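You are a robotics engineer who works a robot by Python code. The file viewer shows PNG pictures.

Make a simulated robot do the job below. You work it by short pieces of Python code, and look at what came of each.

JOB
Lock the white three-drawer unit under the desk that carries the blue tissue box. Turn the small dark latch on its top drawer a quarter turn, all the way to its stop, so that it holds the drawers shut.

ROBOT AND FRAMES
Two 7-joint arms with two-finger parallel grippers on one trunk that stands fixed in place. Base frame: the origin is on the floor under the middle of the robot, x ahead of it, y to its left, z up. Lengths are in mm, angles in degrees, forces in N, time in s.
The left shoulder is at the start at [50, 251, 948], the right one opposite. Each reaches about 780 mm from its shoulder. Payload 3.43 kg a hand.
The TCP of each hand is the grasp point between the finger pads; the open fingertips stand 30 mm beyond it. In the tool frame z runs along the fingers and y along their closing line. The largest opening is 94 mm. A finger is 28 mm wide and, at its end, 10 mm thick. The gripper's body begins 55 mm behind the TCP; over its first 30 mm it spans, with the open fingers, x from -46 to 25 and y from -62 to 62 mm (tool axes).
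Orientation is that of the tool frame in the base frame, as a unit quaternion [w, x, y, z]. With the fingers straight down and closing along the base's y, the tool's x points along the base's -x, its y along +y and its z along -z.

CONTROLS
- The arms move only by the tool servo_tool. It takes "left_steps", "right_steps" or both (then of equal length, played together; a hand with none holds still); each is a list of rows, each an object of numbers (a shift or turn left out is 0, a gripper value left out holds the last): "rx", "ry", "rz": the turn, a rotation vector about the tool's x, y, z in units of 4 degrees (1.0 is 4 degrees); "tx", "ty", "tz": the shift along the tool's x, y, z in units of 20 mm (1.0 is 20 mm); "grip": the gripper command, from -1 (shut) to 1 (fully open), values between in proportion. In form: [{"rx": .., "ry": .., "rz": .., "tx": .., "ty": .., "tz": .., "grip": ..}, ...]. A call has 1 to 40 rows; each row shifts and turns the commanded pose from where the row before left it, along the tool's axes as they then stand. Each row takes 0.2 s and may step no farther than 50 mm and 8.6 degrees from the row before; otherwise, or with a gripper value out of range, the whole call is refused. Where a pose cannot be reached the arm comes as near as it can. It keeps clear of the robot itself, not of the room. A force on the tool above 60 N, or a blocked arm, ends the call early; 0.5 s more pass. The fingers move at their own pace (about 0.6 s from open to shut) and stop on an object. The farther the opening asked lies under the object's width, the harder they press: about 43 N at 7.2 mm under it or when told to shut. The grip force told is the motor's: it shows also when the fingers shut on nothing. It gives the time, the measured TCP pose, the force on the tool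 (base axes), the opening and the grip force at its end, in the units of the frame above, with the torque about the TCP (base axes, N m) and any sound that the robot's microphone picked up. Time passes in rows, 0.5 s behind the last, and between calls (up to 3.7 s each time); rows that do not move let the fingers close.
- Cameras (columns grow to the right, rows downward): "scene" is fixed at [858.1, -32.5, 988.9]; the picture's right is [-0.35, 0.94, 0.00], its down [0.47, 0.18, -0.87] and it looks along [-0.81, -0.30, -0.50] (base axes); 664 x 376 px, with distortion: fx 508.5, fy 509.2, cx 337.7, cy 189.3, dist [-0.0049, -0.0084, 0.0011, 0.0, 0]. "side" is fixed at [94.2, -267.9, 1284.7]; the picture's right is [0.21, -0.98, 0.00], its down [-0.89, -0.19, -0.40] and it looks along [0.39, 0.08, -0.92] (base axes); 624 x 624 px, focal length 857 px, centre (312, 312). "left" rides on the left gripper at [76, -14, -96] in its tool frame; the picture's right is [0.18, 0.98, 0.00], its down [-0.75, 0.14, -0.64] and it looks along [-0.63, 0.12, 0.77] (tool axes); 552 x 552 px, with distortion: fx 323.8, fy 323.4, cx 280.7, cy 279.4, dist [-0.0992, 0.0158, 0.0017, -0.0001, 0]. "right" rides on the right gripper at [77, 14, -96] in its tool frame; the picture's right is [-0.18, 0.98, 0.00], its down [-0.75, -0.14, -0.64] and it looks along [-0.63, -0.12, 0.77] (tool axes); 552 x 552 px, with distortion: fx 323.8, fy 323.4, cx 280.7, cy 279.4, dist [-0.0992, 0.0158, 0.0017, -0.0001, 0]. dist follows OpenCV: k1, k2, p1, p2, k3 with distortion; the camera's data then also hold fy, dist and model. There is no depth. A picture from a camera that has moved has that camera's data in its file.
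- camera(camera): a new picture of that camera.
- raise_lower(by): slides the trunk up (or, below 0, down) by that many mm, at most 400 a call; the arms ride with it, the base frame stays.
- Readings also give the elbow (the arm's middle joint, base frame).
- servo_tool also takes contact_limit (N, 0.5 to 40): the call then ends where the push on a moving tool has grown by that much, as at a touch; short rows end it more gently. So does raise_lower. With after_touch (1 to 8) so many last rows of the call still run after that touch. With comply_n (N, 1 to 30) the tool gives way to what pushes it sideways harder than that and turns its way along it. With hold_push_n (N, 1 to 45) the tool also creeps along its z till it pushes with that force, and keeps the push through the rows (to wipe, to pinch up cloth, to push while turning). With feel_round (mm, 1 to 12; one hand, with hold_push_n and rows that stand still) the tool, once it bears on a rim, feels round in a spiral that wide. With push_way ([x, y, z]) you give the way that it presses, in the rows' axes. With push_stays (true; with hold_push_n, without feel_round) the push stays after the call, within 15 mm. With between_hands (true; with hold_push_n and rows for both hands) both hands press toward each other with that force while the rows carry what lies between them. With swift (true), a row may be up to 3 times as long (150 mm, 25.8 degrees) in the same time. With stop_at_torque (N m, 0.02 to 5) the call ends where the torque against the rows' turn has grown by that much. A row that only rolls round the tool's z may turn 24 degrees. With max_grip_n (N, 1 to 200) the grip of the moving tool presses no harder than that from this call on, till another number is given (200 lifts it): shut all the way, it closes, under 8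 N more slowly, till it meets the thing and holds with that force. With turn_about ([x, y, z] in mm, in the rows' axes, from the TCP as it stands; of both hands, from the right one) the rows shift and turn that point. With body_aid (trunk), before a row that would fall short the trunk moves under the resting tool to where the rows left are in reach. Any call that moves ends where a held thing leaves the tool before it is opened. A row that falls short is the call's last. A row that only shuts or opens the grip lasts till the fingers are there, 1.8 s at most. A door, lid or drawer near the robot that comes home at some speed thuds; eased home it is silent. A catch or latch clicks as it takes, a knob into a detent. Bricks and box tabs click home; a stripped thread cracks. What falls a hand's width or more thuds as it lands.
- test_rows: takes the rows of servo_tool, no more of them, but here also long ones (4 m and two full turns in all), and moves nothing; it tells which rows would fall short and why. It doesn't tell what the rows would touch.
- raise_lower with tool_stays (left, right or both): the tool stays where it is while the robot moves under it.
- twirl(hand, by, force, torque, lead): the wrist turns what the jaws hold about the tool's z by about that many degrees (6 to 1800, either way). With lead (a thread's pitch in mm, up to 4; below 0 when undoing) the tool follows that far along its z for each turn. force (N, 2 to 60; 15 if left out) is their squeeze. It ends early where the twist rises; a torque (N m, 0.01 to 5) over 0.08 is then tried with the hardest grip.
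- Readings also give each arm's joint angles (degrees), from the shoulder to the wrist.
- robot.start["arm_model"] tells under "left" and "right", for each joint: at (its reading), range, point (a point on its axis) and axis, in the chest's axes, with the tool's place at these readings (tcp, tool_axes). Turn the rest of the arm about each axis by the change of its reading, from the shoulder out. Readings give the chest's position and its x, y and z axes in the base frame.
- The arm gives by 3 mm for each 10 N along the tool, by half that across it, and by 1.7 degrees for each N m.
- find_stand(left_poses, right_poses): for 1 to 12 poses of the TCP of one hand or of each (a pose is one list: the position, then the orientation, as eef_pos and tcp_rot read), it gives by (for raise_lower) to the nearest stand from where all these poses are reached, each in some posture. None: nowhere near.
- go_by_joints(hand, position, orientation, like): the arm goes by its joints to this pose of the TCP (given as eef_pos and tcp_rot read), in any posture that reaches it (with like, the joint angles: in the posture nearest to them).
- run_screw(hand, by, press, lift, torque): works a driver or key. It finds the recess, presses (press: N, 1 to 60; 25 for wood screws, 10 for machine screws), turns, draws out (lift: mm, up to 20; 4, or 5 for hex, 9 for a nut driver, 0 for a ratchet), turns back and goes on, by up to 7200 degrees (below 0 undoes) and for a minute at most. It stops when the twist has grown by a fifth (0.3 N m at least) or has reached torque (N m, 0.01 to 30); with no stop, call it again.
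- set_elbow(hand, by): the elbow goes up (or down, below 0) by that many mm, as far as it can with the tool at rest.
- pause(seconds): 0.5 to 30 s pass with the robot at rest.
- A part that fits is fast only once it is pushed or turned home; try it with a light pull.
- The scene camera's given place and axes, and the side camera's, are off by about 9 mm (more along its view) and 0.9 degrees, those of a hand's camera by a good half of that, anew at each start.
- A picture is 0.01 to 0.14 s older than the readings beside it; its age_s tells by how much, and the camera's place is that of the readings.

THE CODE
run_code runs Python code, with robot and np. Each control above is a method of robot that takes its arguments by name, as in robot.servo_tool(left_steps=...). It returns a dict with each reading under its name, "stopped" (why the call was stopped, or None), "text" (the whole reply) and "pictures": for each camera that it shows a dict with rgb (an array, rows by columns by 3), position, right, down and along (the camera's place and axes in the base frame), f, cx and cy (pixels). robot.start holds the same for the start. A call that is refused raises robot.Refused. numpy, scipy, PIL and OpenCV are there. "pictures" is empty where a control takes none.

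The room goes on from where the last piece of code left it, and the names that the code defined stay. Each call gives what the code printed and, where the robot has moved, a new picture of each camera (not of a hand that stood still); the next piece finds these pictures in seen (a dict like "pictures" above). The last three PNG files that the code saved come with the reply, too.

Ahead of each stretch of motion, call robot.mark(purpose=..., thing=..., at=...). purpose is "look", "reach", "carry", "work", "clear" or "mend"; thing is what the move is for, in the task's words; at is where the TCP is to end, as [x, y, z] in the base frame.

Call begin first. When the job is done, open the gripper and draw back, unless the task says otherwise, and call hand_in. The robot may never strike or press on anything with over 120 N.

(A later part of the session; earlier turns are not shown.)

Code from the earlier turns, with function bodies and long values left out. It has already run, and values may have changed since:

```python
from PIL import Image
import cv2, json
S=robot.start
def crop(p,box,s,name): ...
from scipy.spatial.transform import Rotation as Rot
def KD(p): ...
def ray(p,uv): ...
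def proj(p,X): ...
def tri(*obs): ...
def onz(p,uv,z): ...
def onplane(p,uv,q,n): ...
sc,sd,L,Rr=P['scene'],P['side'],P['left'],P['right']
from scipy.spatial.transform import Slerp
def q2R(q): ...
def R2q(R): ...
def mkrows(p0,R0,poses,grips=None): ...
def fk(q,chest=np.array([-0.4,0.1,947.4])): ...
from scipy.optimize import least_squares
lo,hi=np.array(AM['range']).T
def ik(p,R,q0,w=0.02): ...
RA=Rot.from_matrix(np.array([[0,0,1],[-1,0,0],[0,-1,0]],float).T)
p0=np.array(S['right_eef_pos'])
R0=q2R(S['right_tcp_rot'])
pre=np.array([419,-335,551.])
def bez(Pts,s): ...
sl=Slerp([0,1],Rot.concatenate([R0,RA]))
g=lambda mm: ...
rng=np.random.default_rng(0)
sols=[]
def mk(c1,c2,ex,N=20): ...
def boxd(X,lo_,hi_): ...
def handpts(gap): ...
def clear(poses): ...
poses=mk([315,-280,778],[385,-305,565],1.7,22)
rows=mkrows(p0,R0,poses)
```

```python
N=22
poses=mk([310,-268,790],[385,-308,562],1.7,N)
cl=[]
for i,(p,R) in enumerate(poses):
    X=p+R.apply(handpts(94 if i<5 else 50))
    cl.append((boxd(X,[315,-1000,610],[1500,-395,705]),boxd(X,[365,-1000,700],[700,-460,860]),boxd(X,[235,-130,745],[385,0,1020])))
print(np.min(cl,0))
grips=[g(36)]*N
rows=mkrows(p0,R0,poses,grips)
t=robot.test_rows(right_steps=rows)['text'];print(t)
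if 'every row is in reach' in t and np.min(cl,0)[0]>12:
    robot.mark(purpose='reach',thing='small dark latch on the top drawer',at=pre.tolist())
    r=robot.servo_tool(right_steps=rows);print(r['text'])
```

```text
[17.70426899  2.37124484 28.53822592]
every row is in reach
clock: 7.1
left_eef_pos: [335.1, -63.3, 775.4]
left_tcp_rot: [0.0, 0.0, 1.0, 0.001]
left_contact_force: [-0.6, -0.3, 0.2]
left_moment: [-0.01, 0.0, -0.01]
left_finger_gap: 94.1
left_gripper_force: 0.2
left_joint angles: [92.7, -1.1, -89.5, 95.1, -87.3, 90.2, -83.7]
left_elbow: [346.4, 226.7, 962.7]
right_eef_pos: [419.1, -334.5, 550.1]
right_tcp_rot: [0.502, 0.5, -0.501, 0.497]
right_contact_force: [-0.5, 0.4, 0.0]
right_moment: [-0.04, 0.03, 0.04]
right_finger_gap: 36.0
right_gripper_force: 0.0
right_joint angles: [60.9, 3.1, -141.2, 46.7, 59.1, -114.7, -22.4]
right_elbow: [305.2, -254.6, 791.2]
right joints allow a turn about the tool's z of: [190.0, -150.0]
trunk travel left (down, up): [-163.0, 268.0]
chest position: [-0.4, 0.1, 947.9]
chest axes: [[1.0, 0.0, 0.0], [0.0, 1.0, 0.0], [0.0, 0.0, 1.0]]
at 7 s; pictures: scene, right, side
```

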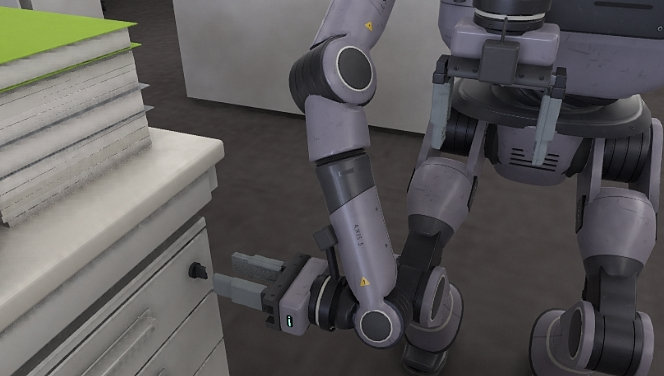

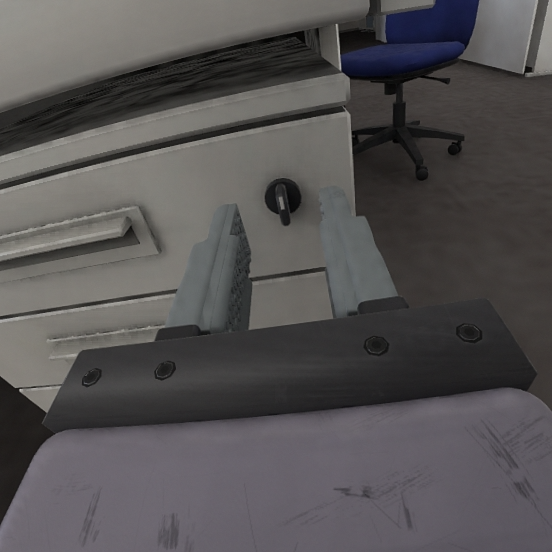

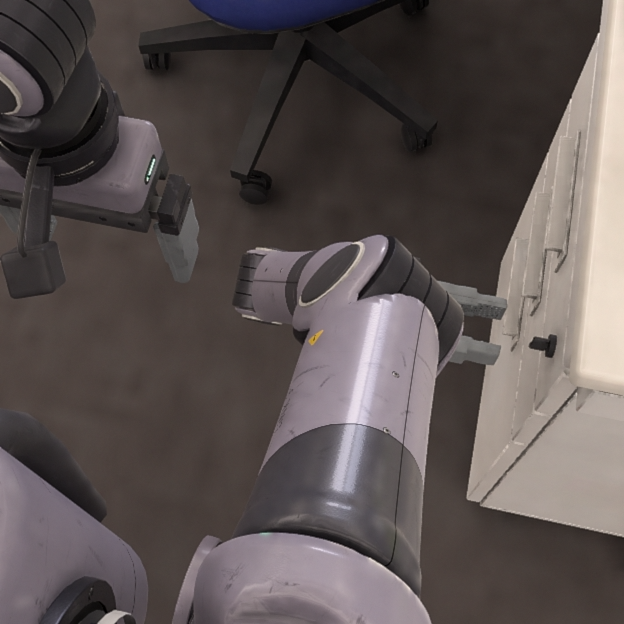

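```python
V=dict(seen);pc=np.array(r['right_eef_pos']);Rc=q2R(r['right_tcp_rot'])
def show(p,box,s,name,pts=(),gain=1.0):
    a=np.asarray(p['rgb']).astype(float)/255
    a=(np.clip(a,0,1)**(1/gain)*255).astype(np.uint8)
    im=Image.fromarray(a).crop(box);im=np.array(im.resize((im.width*s,im.height*s),Image.BICUBIC))
    if len(pts):
        for u,v in proj(p,pts):
            cv2.circle(im,(int((u+.5-box[0])*s),int((v+.5-box[1])*s)),3,(255,0,0),-1)
    Image.fromarray(im).save(name)
tips=pc+Rc.apply([[x,y,30] for x in(-10,10) for y in(-18,18)])
show(V['scene'],(180,235,290,310),9,'a.png',tips,1.4)
show(V['side'],(460,285,570,375),9,'b.png',tips,1.3)
show(V['right'],(200,160,360,290),6,'c.png',tips,1.6)
print({k:v for k,v in V['right'].items() if k!='rgb'})
```

```text
{'position': array([ 406.4, -238. ,  627.5]), 'right': array([-0.9836,  0.0028, -0.1801]), 'down': array([ 0.1398,  0.6427, -0.7532]), 'along': array([ 0.1136, -0.7661, -0.6326]), 'f': 323.8, 'cx': 280.7, 'cy': 279.4, 'fy': 323.4, 'dist': array([-0.0992,  0.0158,  0.0017, -0.0001,  0.    ]), 'model': 'radial', 'age_s': 0.117}
at 7 s; pictures: a.png, b.png, c.png
```

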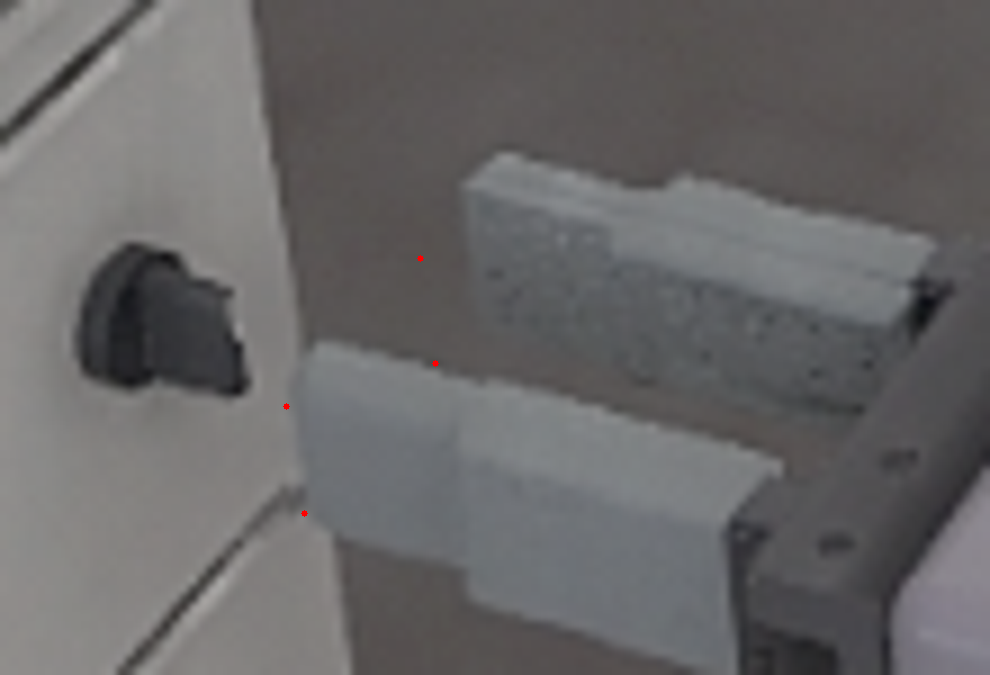

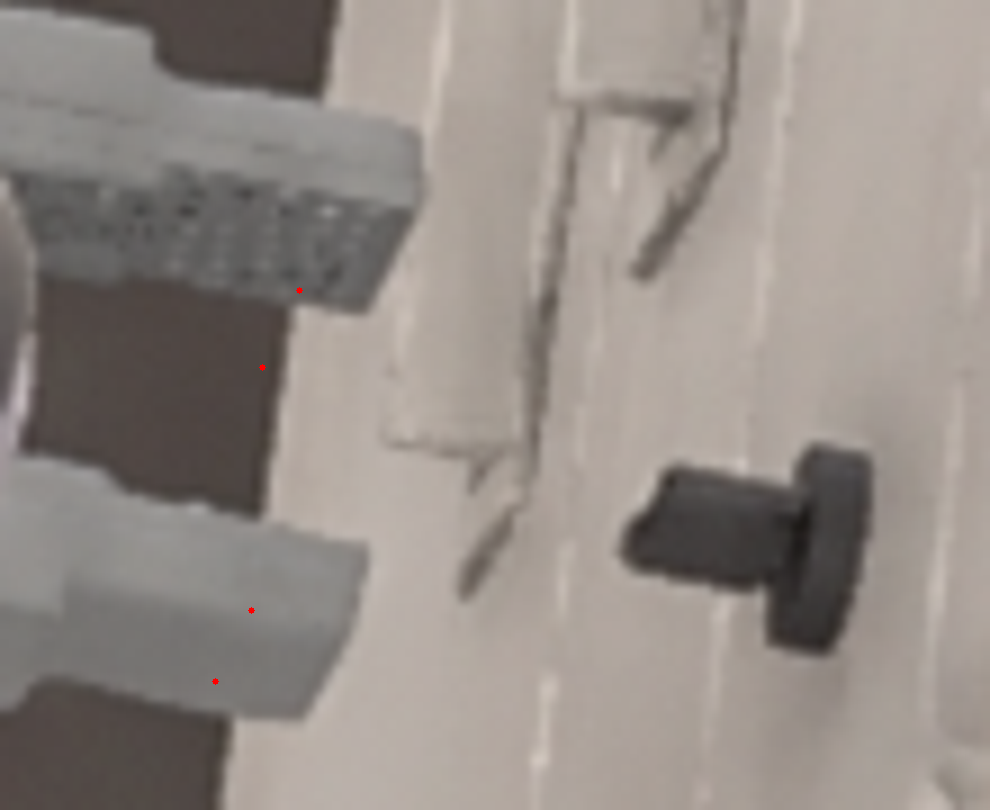

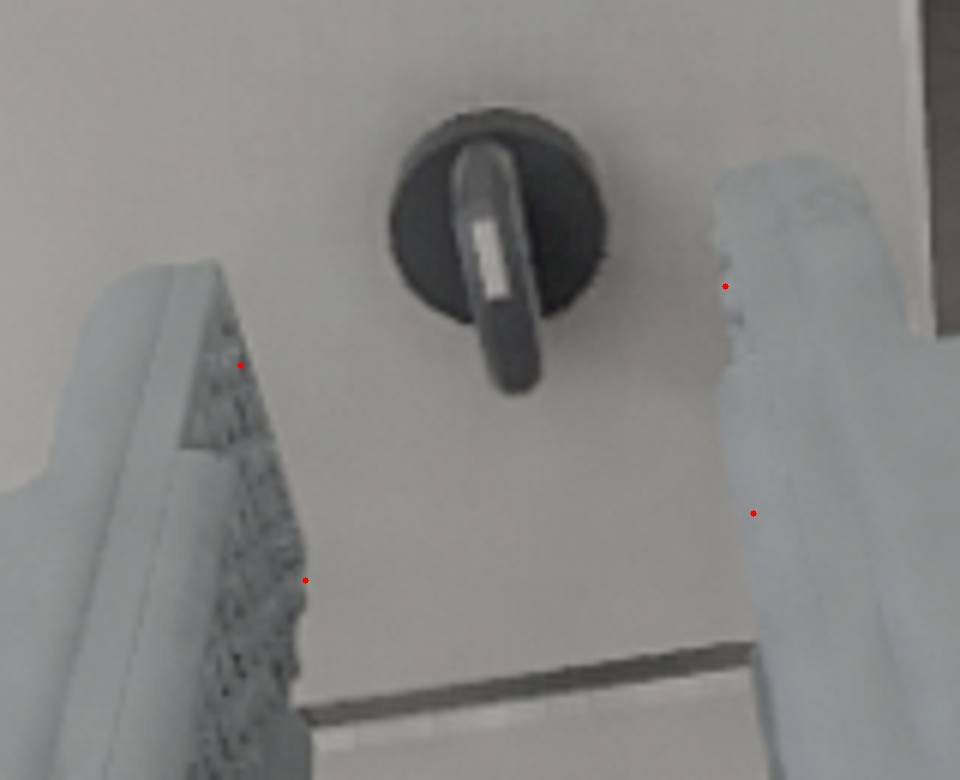

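```python
def px(box,s,X): return (box[0]+X[0]/s-.5,box[1]+X[1]/s-.5)
a_=lambda *X:px((180,235),9,X); b_=lambda *X:px((460,285),9,X); c_=lambda *X:px((200,160),6,X)
def adj(p,d):
    B=np.array([p['right'],p['down'],p['along']]).T
    B2=B@Rot.from_rotvec(np.radians(d[3:])).as_matrix()
    o=dict(p);o['position']=p['position']+B@d[:3];o['right'],o['down'],o['along']=B2.T;return o
def cams(x): return dict(sc=adj(V['scene'],x[0:6]),sd=adj(V['side'],x[6:12]),r=adj(V['right'],x[12:18]),r0=adj(Rr,x[12:18]))
fo=[('sc',1,18,a_(465,186)),('sc',-1,18,a_(483,330)),('sc',1,-18,a_(322,340)),
    ('sd',1,-18,b_(420,207)),('sd',-1,-18,b_(367,315)),('sd',1,18,b_(370,545)),
    ('r',1,-18,c_(217,260)),('r',-1,-18,c_(305,560)),('r',1,18,c_(715,178))]
f0=[('r0',1,-47,(176,216)),('r0',-1,-47,(195,263)),('r0',1,47,(386,178)),('r0',-1,47,(385,231))]
pts={'wing':([419,-396,551],[('sc',a_(238,338)),('sd',b_(645,518)),('r',c_(498,302))]),
     'base':([419,-412,551],[('sc',a_(150,320)),('sd',b_(783,547)),('r',c_(499,232))]),
     'gap12':([376,-418,487],[('sc',a_(303,492)),('sd',(534,411)),('r',c_(755,655))]),
     'top':([376,-418,595],[('sc',(205.5,227.5)),('r',(347,109))])}
def res(x):
    C=cams(x);w=x[18];o=[]
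    for c,sx,y,uv in fo: o+=list((proj(C[c],pc+Rc.apply([sx*w,y,30]))[0]-uv)/(1.2 if c=='r' else .6))
    for c,sx,y,uv in f0: o+=list((proj(C[c],p0+R0.apply([sx*w,y,30]))[0]-uv)/1.5)
    for i,(k,(X0,ob)) in enumerate(pts.items()):
        for c,uv in ob:o+=list((proj(C[c],x[19+3*i:22+3*i])[0]-uv)/(1.0 if i<2 else 2))
    o+=list(x[:18]/np.array([7,7,10,.7,.7,.7]*2+[4,4,5,.4,.4,.4]));o.append((w-13.5)/.7)
    return np.array(o)
sol=least_squares(res,np.r_[np.zeros(18),13.5,np.ravel([v[0] for v in pts.values()])]);x=sol.x
print(x[:18].reshape(3,6).round(2),x[18]);print(x[19:].reshape(-1,3).round(1));print(np.abs(sol.fun).max(),sol.cost)
print(np.sqrt(np.diag(np.linalg.inv(sol.jac.T@sol.jac)))[19:25])
C=cams(x);xcal=x.copy()
zt=x[19+11];zg=x[19+8]
print('top edge',onz(C['r'],(347,109),zt),onz(C['r'],(0,187),zt),onz(C['sc'],(205.5,227.5),zt),onz(C['sc'],(43,375),zt),onz(C['sd'],(599,33),zt))
print('gap12',onz(C['r'],(325,269),zg),onz(C['r'],(0,318),zg),onz(C['sd'],(534,411),zg),onz(C['sd'],(571,99),zg),onz(C['sc'],(137,375),zg))
print('bottom',onz(C['sd'],(467,497),60),onz(C['sd'],(501,263),60))
W=x[19:22];n=np.array([0,1.,0])
print('wing ends',onplane(C['r'],c_(484,220),W,n),onplane(C['r'],c_(497,297),W,n),onplane(C['r'],c_(517,395),W,n),'sides',onplane(C['r'],c_(478,335),W,n),onplane(C['r'],c_(538,325),W,n))
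print('base sides',onplane(C['r'],c_(391,245),x[22:25],n),onplane(C['r'],c_(607,215),x[22:25],n))
show(V['right'],(0,0,552,400),2,'a.png',gain=1.3)
```

```text
[[ 1.21 -0.32  3.24 -0.7  -0.64  0.1 ]
 [-2.72  8.23 25.02 -0.14 -0.23 -1.25]
 [-1.51  3.78 -1.25 -0.29  0.51  0.2 ]] 13.583891687186405
[[ 420.4 -394.4  541.2]
 [ 420.3 -408.8  541.1]
 [ 392.3 -420.7  471.3]
 [ 378.8 -416.   582.3]]
5.2858321444681735 62.004949148107144
[0.5226501  0.91526521 0.81470278 0.56296222 0.97021311 0.85269905]
top edge [ 378.8 -416.   582.3] [ 591.2 -414.8  582.3] [ 378.9 -416.   582.3] [ 648.3 -423.   582.3] [ 750.7 -409.5  582.3]
gap12 [ 400.1 -423.8  471.3] [ 693.  -422.7  471.3] [ 381.5 -419.   471.3] [ 755.5 -412.1  471.3] [ 549.8 -420.1  471.3]
bottom [ 384.5 -424.8   60. ] [ 758.9 -417.9   60. ]
wing ends [ 420.3 -394.4  549.6] [ 420.5 -394.4  541.8] [ 420.5 -394.4  531.2] sides [ 423.  -394.4  538.2] [ 417.3 -394.4  538.2]
base sides [ 430.8 -408.8  541.8] [ 409.6 -408.8  541.1]
at 7 s; pictures: a.png
```

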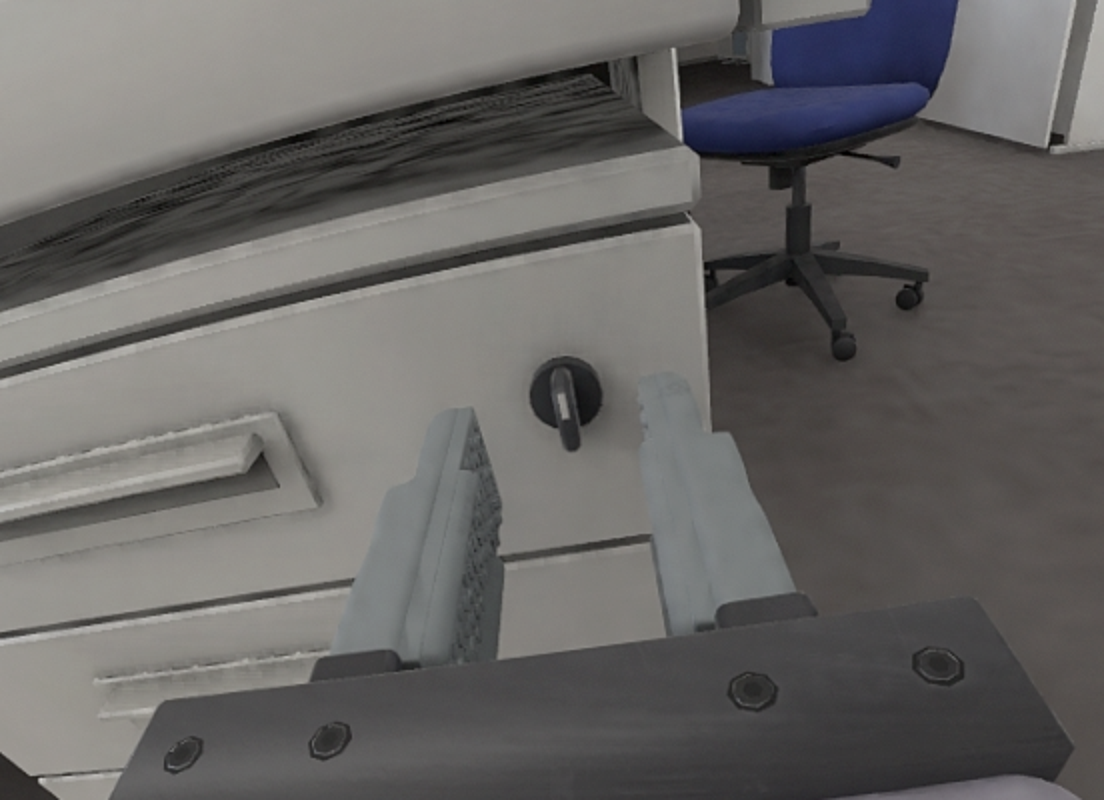

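```python
pts['gap12']=([376,-418,487],[('sc',a_(303,492)),('sd',(534,411))])
sol=least_squares(res,np.r_[np.zeros(18),13.5,np.ravel([v[0] for v in pts.values()])]);x=sol.x
print(x[:18].reshape(3,6).round(2),x[18]);print(x[19:].reshape(-1,3).round(1));print(sol.fun.round(1),sol.cost)
C=cams(x);xcal=x.copy()
zt=x[19+11];zg=x[19+8]
print('top edge',onz(C['r'],(347,109),zt),onz(C['r'],(0,189),zt),onz(C['sc'],(205.5,227.5),zt),onz(C['sc'],(43,375),zt),onz(C['sd'],(599,33),zt))
print('gap12',onz(C['r'],(325,269),zg),onz(C['r'],(0,318),zg),onz(C['sd'],(534,411),zg),onz(C['sd'],(571,99),zg),onz(C['sc'],(137,375),zg))
print('bottom',onz(C['sd'],(467,497),60),onz(C['sd'],(501,263),60))
W=x[19:22]
print('wing ends',onplane(C['r'],c_(484,220),W,n),onplane(C['r'],c_(497,297),W,n),onplane(C['r'],c_(517,395),W,n))
print('base back',onz(C['sd'],b_(868,458),W[2]),onz(C['sd'],b_(828,652),W[2]),'front',onz(C['sd'],b_(805,447),W[2]),onz(C['sd'],b_(770,642),W[2]))
G=np.array([W[0],x[23]+2.5+30,W[2]]);print(G)
rows=mkrows(pc,Rc,[(G,RA)])
for a in(24,-24):print(robot.test_rows(right_steps=rows+[dict(rz=a/8)]*8)['text'])
```

```text
[[-2.06  2.34  4.82 -0.47 -0.43 -0.05]
 [-2.79  1.51 11.72 -0.49 -0.43 -0.6 ]
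 [ 0.02  3.93 -0.43 -0.18 -0.1   0.24]] 13.516497984877887
[[ 420.4 -394.6  541.1]
 [ 420.4 -409.1  540.9]
 [ 379.7 -419.1  469.8]
 [ 379.2 -415.7  582.1]]
[-0.7  0.6 -0.3  0.2  0.9 -0.7 -0.   1.4 -0.2  0.9 -0.2 -0.9  1.9  1.1
  2.   0.3  0.7  0.6 -3.1 -1.  -1.8 -1.1 -1.7 -0.7 -1.1  0.1 -0.4  0.2
  0.1 -1.2  0.8  0.1  0.3 -0.1  0.6 -1.   0.6  0.3  0.1  0.   0.1 -0.
 -0.   0.1  0.  -0.  -0.3  0.3  0.5 -0.7 -0.6 -0.1 -0.4  0.2  1.2 -0.7
 -0.6 -0.9  0.   1.  -0.1 -0.4 -0.3  0.6  0. ] 22.54429208437012
top edge [ 379.2 -415.5  582.1] [ 592.6 -414.4  582.1] [ 378.8 -415.9  582.1] [ 648.  -422.   582.1] [ 753.7 -412.9  582.1]
gap12 [ 401.1 -426.5  469.8] [ 700.5 -425.9  469.8] [ 379.6 -418.9  469.8] [ 757.7 -414.8  469.8] [ 548.  -420.8  469.8]
bottom [ 377.4 -421.1   60. ] [ 754.1 -417.2   60. ]
wing ends [ 420.6 -394.6  549.5] [ 420.9 -394.6  541.8] [ 420.9 -394.6  531.3]
base back [ 430.8 -416.   541.1] [ 408.8 -414.5  541.1] front [ 430.6 -409.6  541.1] [ 408.6 -408.6  541.1]
[ 420.43952693 -376.63265704  541.14069457]
every row is in reach
every row is in reach
at 7 s; pictures: scene, side
```

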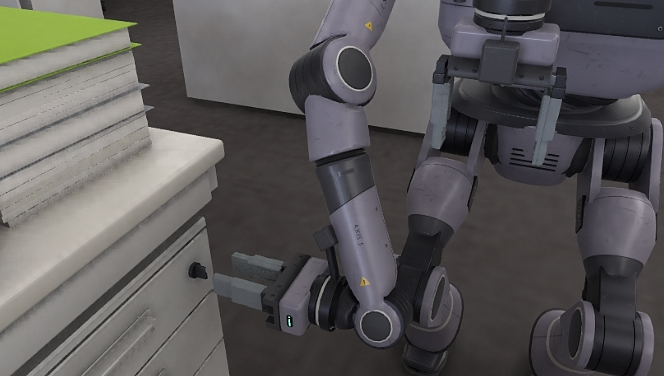

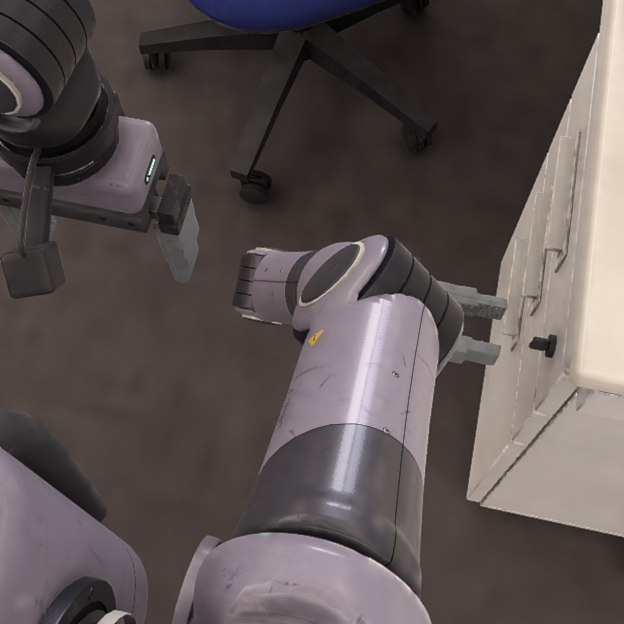

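```python
G=np.array([420.5,-376.5,541.0])
sl2=Slerp([0,1],Rot.concatenate([Rc,RA]))
ss=[.25,.5,.75,.92,1]
poses=[(bez([pc,[420.5,-355,541],G],a),sl2(a)) for a in ss]
rows=mkrows(pc,Rc,poses,[g(22)]*5)
robot.mark(purpose='reach',thing='small dark latch on the top drawer',at=G.tolist())
r=robot.servo_tool(right_steps=rows,contact_limit=6);print(r['text'])
pc2=np.array(r['right_eef_pos']);Rc2=q2R(r['right_tcp_rot'])
V2={k:robot.camera(camera=k)['pictures'][k] for k in('scene','side','right')}
show(V2['scene'],(160,235,270,310),9,'a.png',gain=1.4)
show(V2['side'],(480,295,590,385),9,'b.png',gain=1.3)
show(V2['right'],(200,170,360,300),6,'c.png',gain=1.6)
```

```text
clock: 9.2
left_eef_pos: [335.1, -63.3, 775.5]
left_tcp_rot: [0.0, 0.0, 1.0, 0.001]
left_contact_force: [-0.2, 0.2, -0.2]
left_moment: [0.0, 0.0, 0.01]
left_finger_gap: 94.1
left_gripper_force: 0.1
left_joint angles: [92.7, -1.1, -89.5, 95.1, -87.3, 90.2, -83.7]
left_elbow: [346.4, 226.7, 962.7]
right_eef_pos: [420.6, -376.1, 541.3]
right_tcp_rot: [0.5, 0.502, -0.498, 0.5]
right_contact_force: [0.6, -0.2, -1.3]
right_moment: [-0.01, 0.01, -0.03]
right_finger_gap: 21.5
right_gripper_force: 0.1
right_joint angles: [59.0, 9.1, -136.9, 46.9, 51.0, -112.4, -24.1]
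right_elbow: [293.6, -283.9, 781.6]
right joints allow a turn about the tool's z of: [200.0, -150.0]
trunk travel left (down, up): [-163.0, 268.0]
chest position: [-0.4, 0.1, 947.6]
chest axes: [[1.0, 0.0, 0.0], [0.0, 1.0, 0.0], [0.0, 0.0, 1.0]]
at 9 s; pictures: scene, right, side, a.png, b.png, c.png
```

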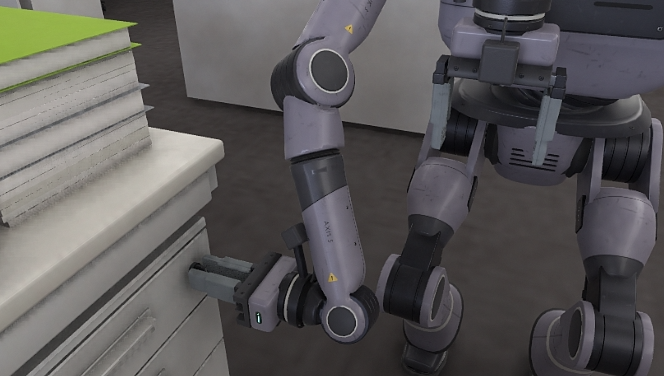

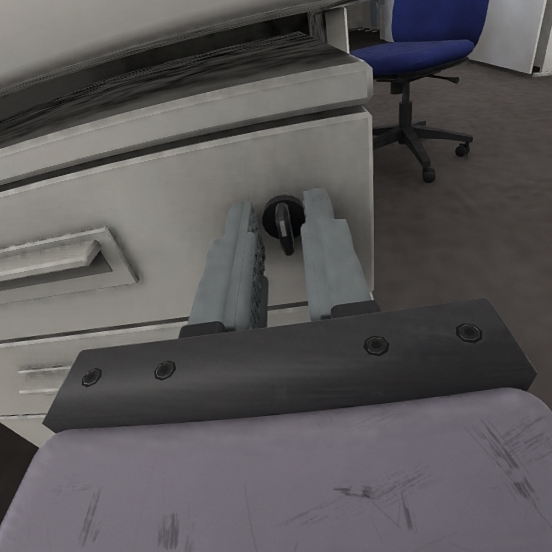

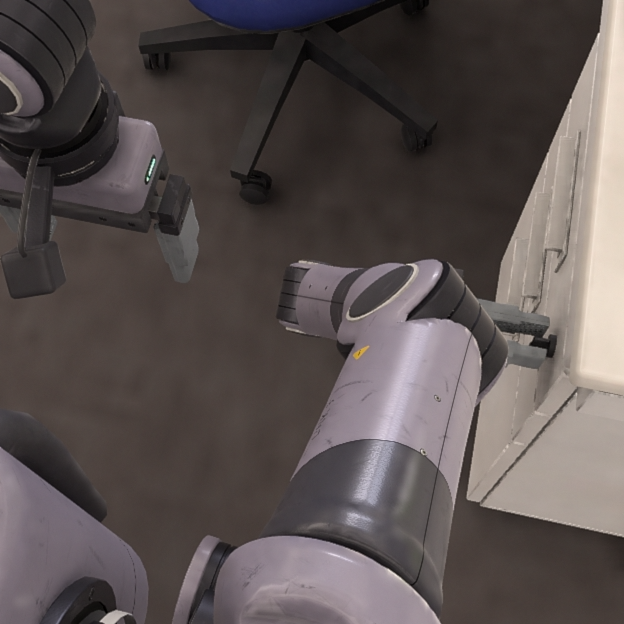

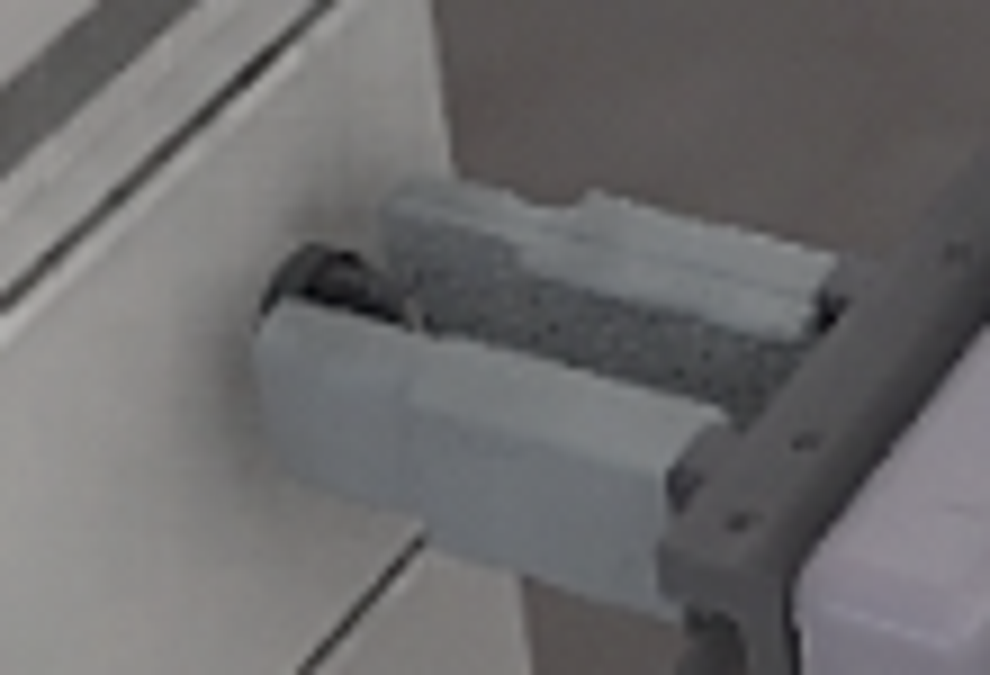

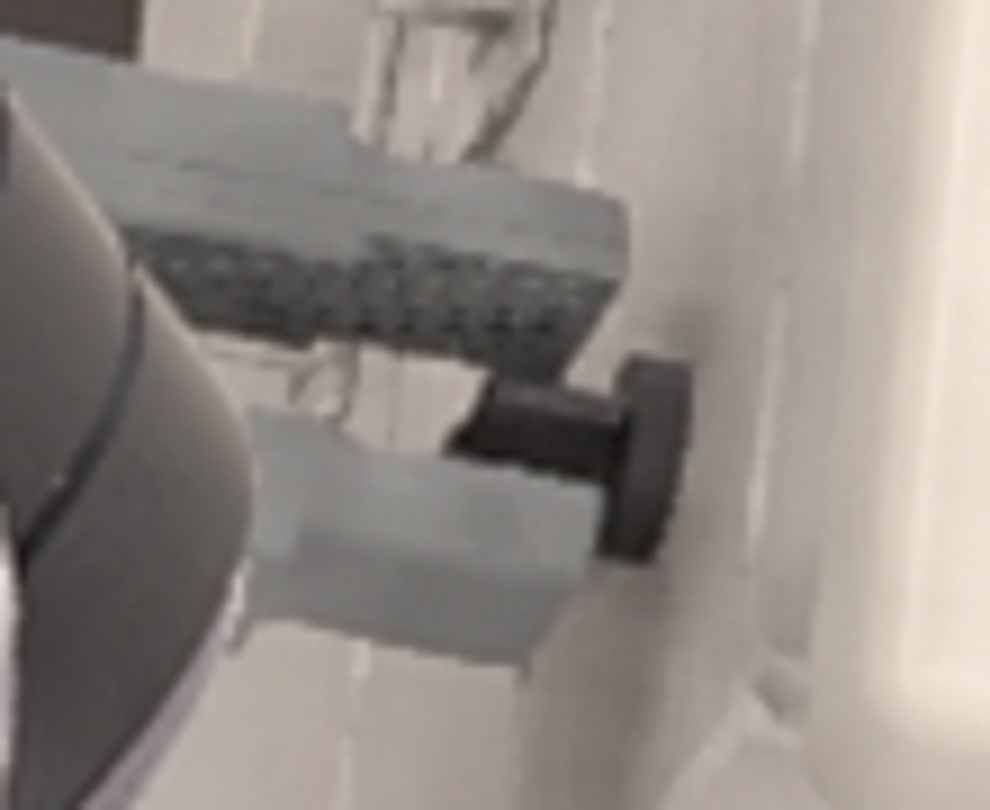

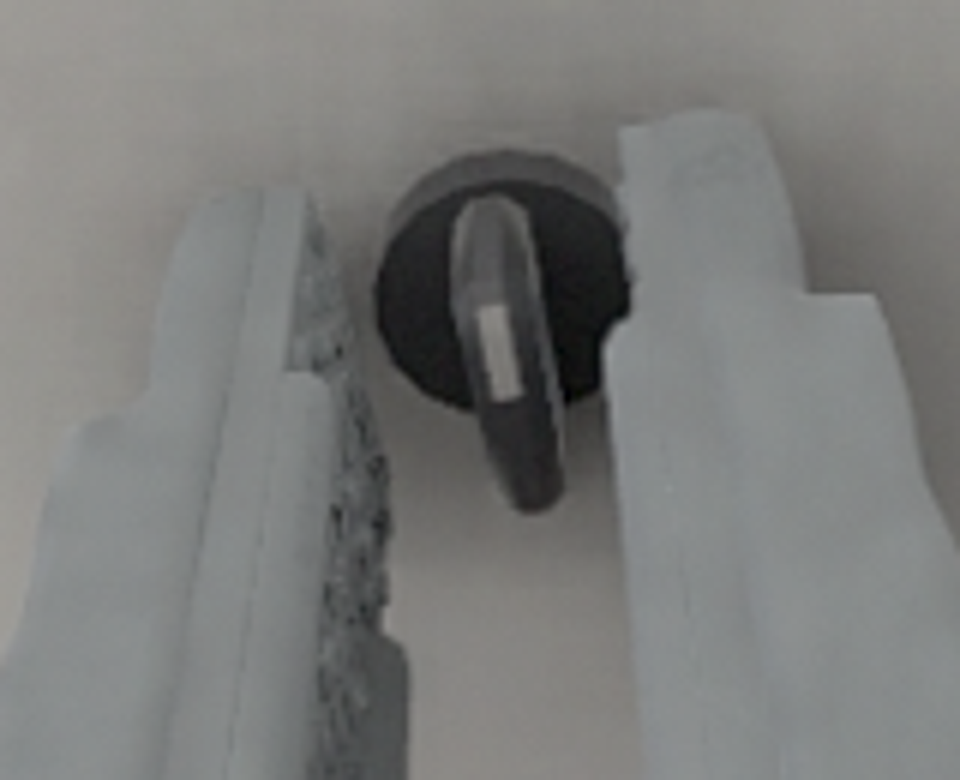

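```python
a2=lambda *X:px((160,235),9,X); b2=lambda *X:px((480,295),9,X); c2=lambda *X:px((200,170),6,X)
fo2=[('sc',1,11,a2(383,210)),('sc',1,-11,a2(287,296)),('sd',1,-11,b2(622,283)),('sd',1,11,b2(600,488)),('r2',1,-11,c2(305,188)),('r2',1,11,c2(620,128)),('r2',-1,-11,c2(388,480))]
ob2={0:c2(512,402),1:c2(505,297)}
def res2(x):
    C=cams(x);C['r2']=adj(V2['right'],x[12:18]);o=res(x);o[18:26]*=.4;o=list(o)
    for c,sx,y,uv in fo2: o+=list((proj(C[c],pc2+Rc2.apply([sx*x[18],y,30]))[0]-uv)/(.8 if c=='r2' else .5))
    for i,uv in ob2.items(): o+=list((proj(C['r2'],x[19+3*i:22+3*i])[0]-uv)/.7)
    return np.array(o)
s2=least_squares(res2,xcal);print(s2.x[19:25].reshape(2,3).round(1),s2.cost,s2.fun[-18:].round(1))
print(Rc2.inv().apply(s2.x[19:25].reshape(2,3)-pc2).round(1))
```

```text
[[ 419.6 -394.8  540.6]
 [ 419.7 -409.4  540.7]] 27.73974843045542 [-1.3 -0.2  1.   0.2  0.3  0.7 -0.  -0.6 -0.4 -1.  -2.5  0.2 -1.1  0.3
 -1.1  0.  -0.6  0.4]
[[-0.7  1.1 18.7]
 [-0.6  1.  33.3]]
at 9 s; pictures: none, as the robot has not moved
```

```python
G=np.array([419.6,-377.1,540.7])
robot.mark(purpose='reach',thing='small dark latch on the top drawer',at=G.tolist())
r=robot.servo_tool(right_steps=[dict(tx=-.03,ty=.05,tz=.05,grip=-1),dict(grip=-1),{},{}],max_grip_n=35)
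def brief(r): print('\n'.join(l for l in r['text'].split('\n') if not l.startswith(('left_','chest','trunk'))),'\nstopped:',r['stopped'])
brief(r);rg=r
```

```text
clock: 10.1
right_eef_pos: [420.9, -376.7, 539.7]
right_tcp_rot: [0.5, 0.5, -0.498, 0.502]
right_contact_force: [0.4, 0.3, -0.1]
right_mean force: [-0.17, 0.22, 0.15]
right_moment: [-0.03, -0.01, -0.07]
right_finger_gap: 5.5
right_gripper_force: 43.3
right_joint angles: [58.6, 9.0, -137.0, 46.0, 50.9, -112.4, -24.1]
right_elbow: [293.4, -283.8, 781.8]
right joints allow a turn about the tool's z of: [200.0, -150.0] 
stopped: None
at 10 s; pictures: scene, right, side
```

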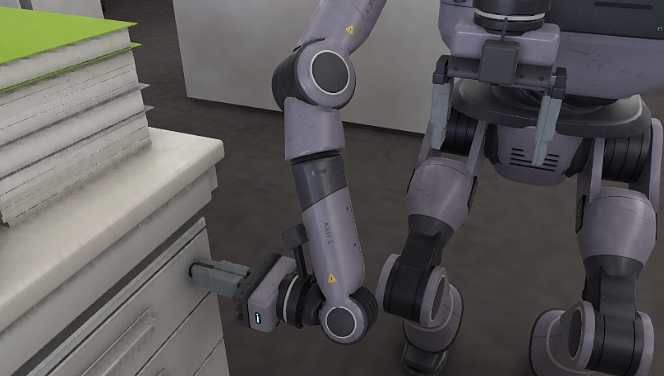

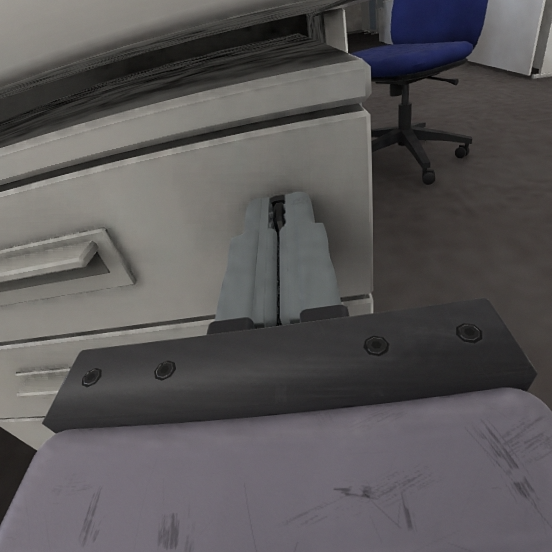

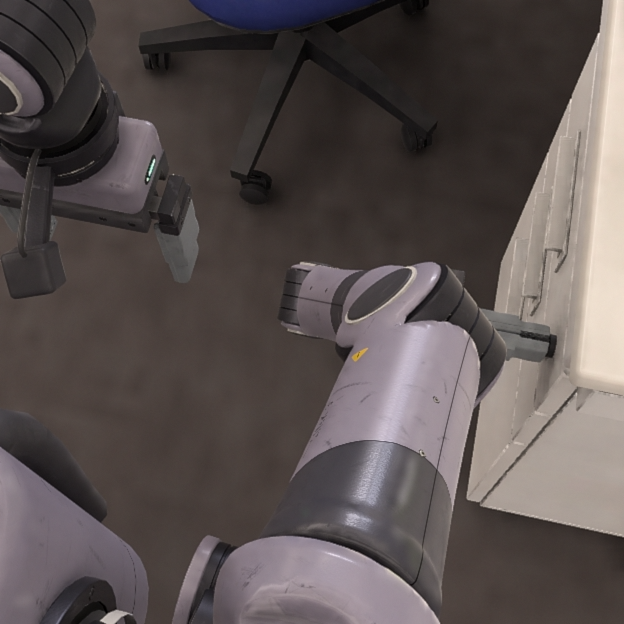

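```python
Rg=q2R(rg['right_tcp_rot'])
def roll(r): return np.degrees((Rg.inv()*q2R(r['right_tcp_rot'])).as_rotvec()).round(1)
steps=[1.5,1.5,2,2,3,4,6]+[7]*7+[6,5,4,3,2,1.5,1.5,1.5,1.5,1.5,1.5]
print(sum(steps))
robot.mark(purpose='work',thing='small dark latch on the top drawer',at=G.tolist())
r=robot.servo_tool(right_steps=[dict(rz=a/4) for a in steps],stop_at_torque=0.25)
brief(r);print(roll(r))
```

```text
98.0
clock: 14.9
right_eef_pos: [420.1, -376.7, 540.0]
right_tcp_rot: [-0.002, 0.002, -0.707, 0.707]
right_contact_force: [0.4, 0.7, 0.4]
right_moment: [-0.02, 0.07, 0.05]
right_finger_gap: 5.3
right_gripper_force: 42.9
right_joint angles: [55.4, 12.1, -125.9, 46.6, 39.4, -115.5, 62.9]
right_elbow: [284.0, -298.6, 772.4]
right joints allow a turn about the tool's z of: [110.0, -240.0]
heard: click
stopped in row 22 (right hand): the torque grew by the amount asked; the commanded pose is now the measured one 
stopped: stopped in row 22 (right hand): the torque grew by the amount asked; the commanded pose is now the measured one
[-0.1 -0.3 90. ]
at 15 s; pictures: scene, right, side
```

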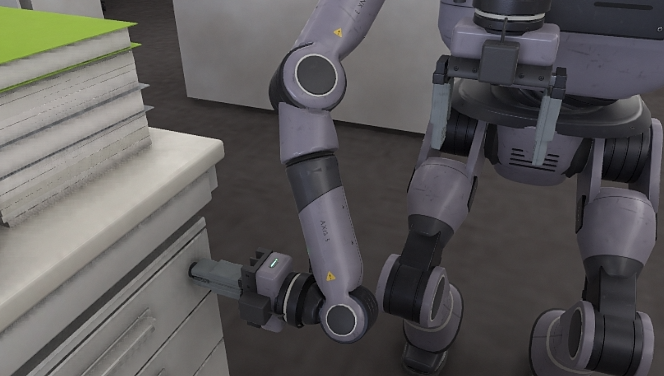

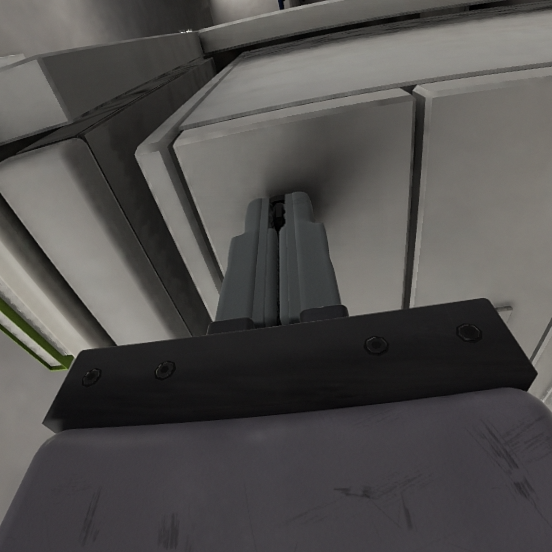

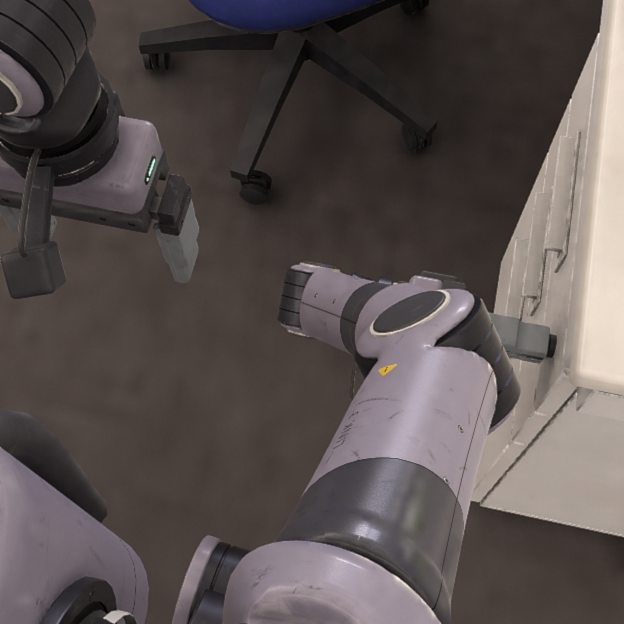

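```python
rows=[dict(grip=g(40)),dict(tz=-.3,grip=g(60)),dict(tz=-.8,grip=1),dict(tz=-1.1),dict(tz=-1.1),dict(tz=-.7)]
t=robot.test_rows(right_steps=rows)['text'];print(t)
if 'every row is in reach' in t:
    robot.mark(purpose='clear',thing='small dark latch on the top drawer',at=[420,-297,540])
    r=robot.servo_tool(right_steps=rows);brief(r)
    V3={k:robot.camera(camera=k)['pictures'][k] for k in('scene','side','right')}
    show(V3['scene'],(160,235,270,310),9,'a.png',gain=1.5)
    show(V3['side'],(480,295,590,385),9,'b.png',gain=1.3)
    show(V3['right'],(230,120,330,220),9,'c.png',gain=1.8)
```

```text
every row is in reach
clock: 16.9
right_eef_pos: [418.7, -296.5, 540.6]
right_tcp_rot: [-0.002, 0.0, -0.706, 0.708]
right_contact_force: [0.0, 0.0, 0.4]
right_moment: [0.02, 0.03, 0.0]
right_finger_gap: 93.9
right_gripper_force: 0.0
right_joint angles: [56.2, -3.5, -140.2, 36.2, 57.8, -115.3, 64.0]
right_elbow: [289.3, -219.5, 770.1]
right joints allow a turn about the tool's z of: [100.0, -230.0] 
stopped: None
at 17 s; pictures: scene, right, side, a.png, b.png, c.png
```

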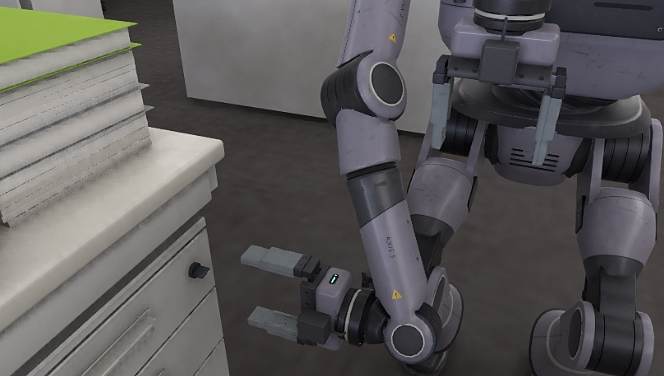

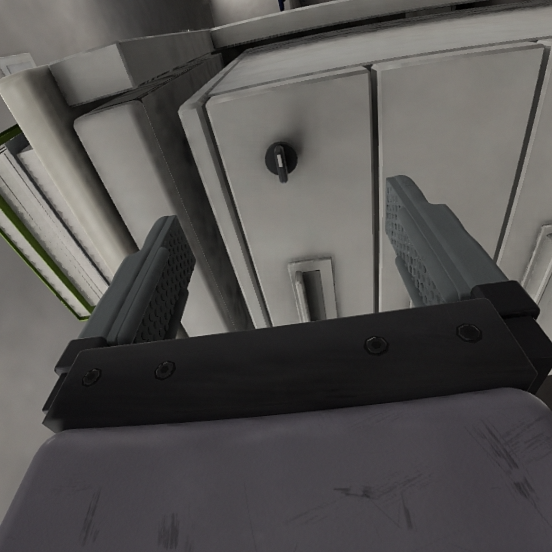

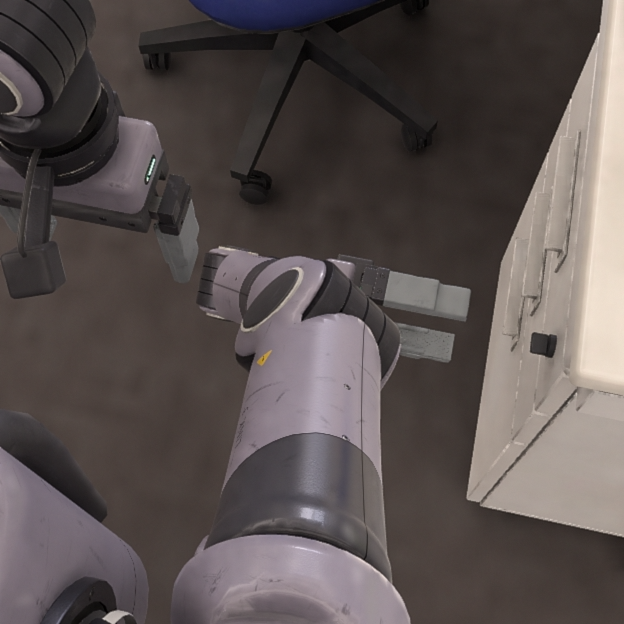

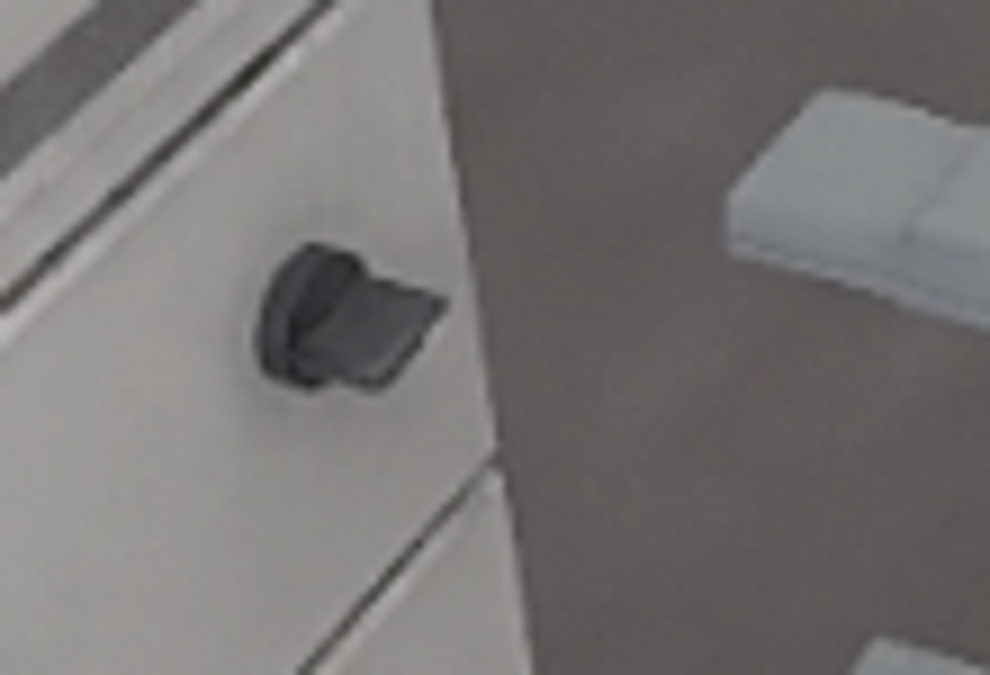

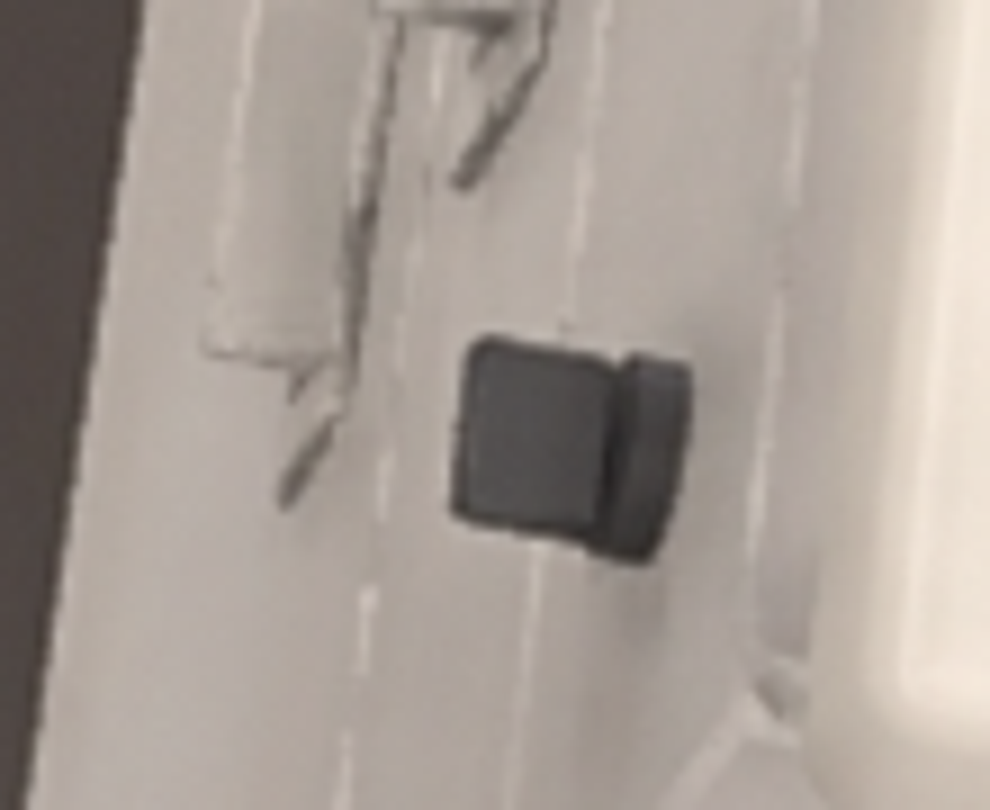

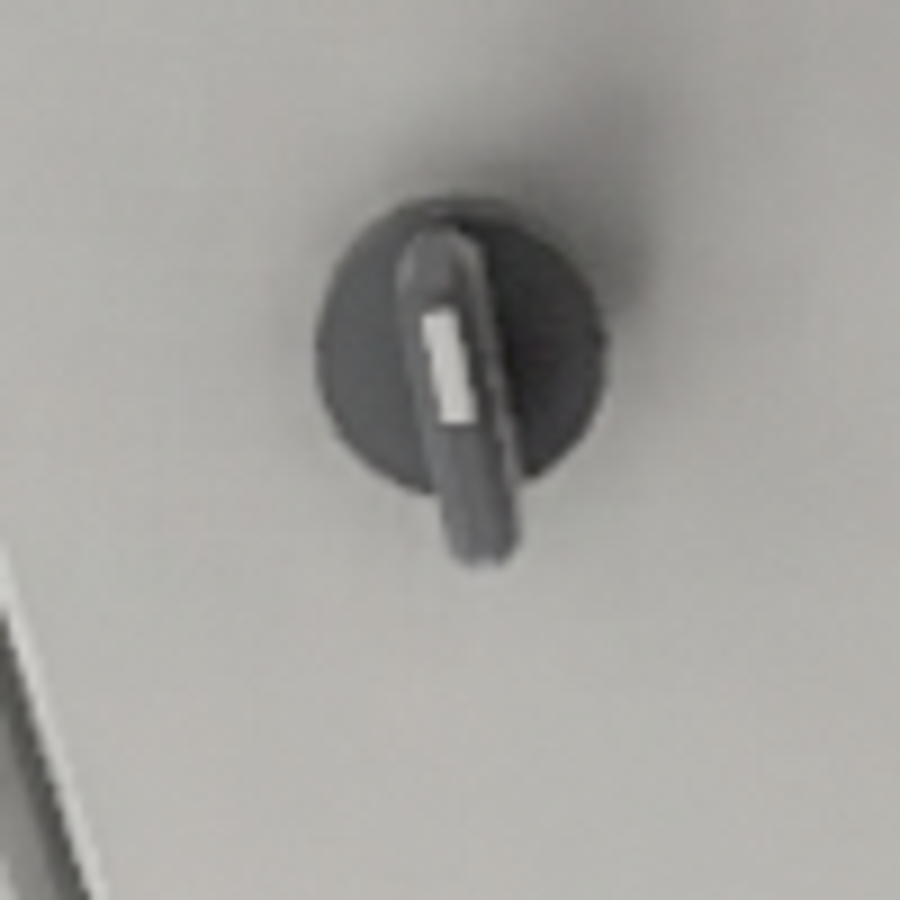

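```python
c3=lambda *X:px((230,120),9,X)
cam3=adj(V3['right'],s2.x[12:18]);cam2=adj(V2['right'],s2.x[12:18]);W=s2.x[19:22]
def ang(c,a,b):
    d=onplane(c,a,W,n)-onplane(c,b,W,n);return np.degrees(np.arctan2(-d[0],d[2]))
print('before',ang(cam2,c2(490,306),c2(536,512)),'after',ang(cam3,c3(436,310),c3(485,568)))
```

```text
before -0.6510603802294483 after 90.0
at 17 s; pictures: none, as the robot has not moved
```

Request:
hand_in()

```text
Handed in.
```

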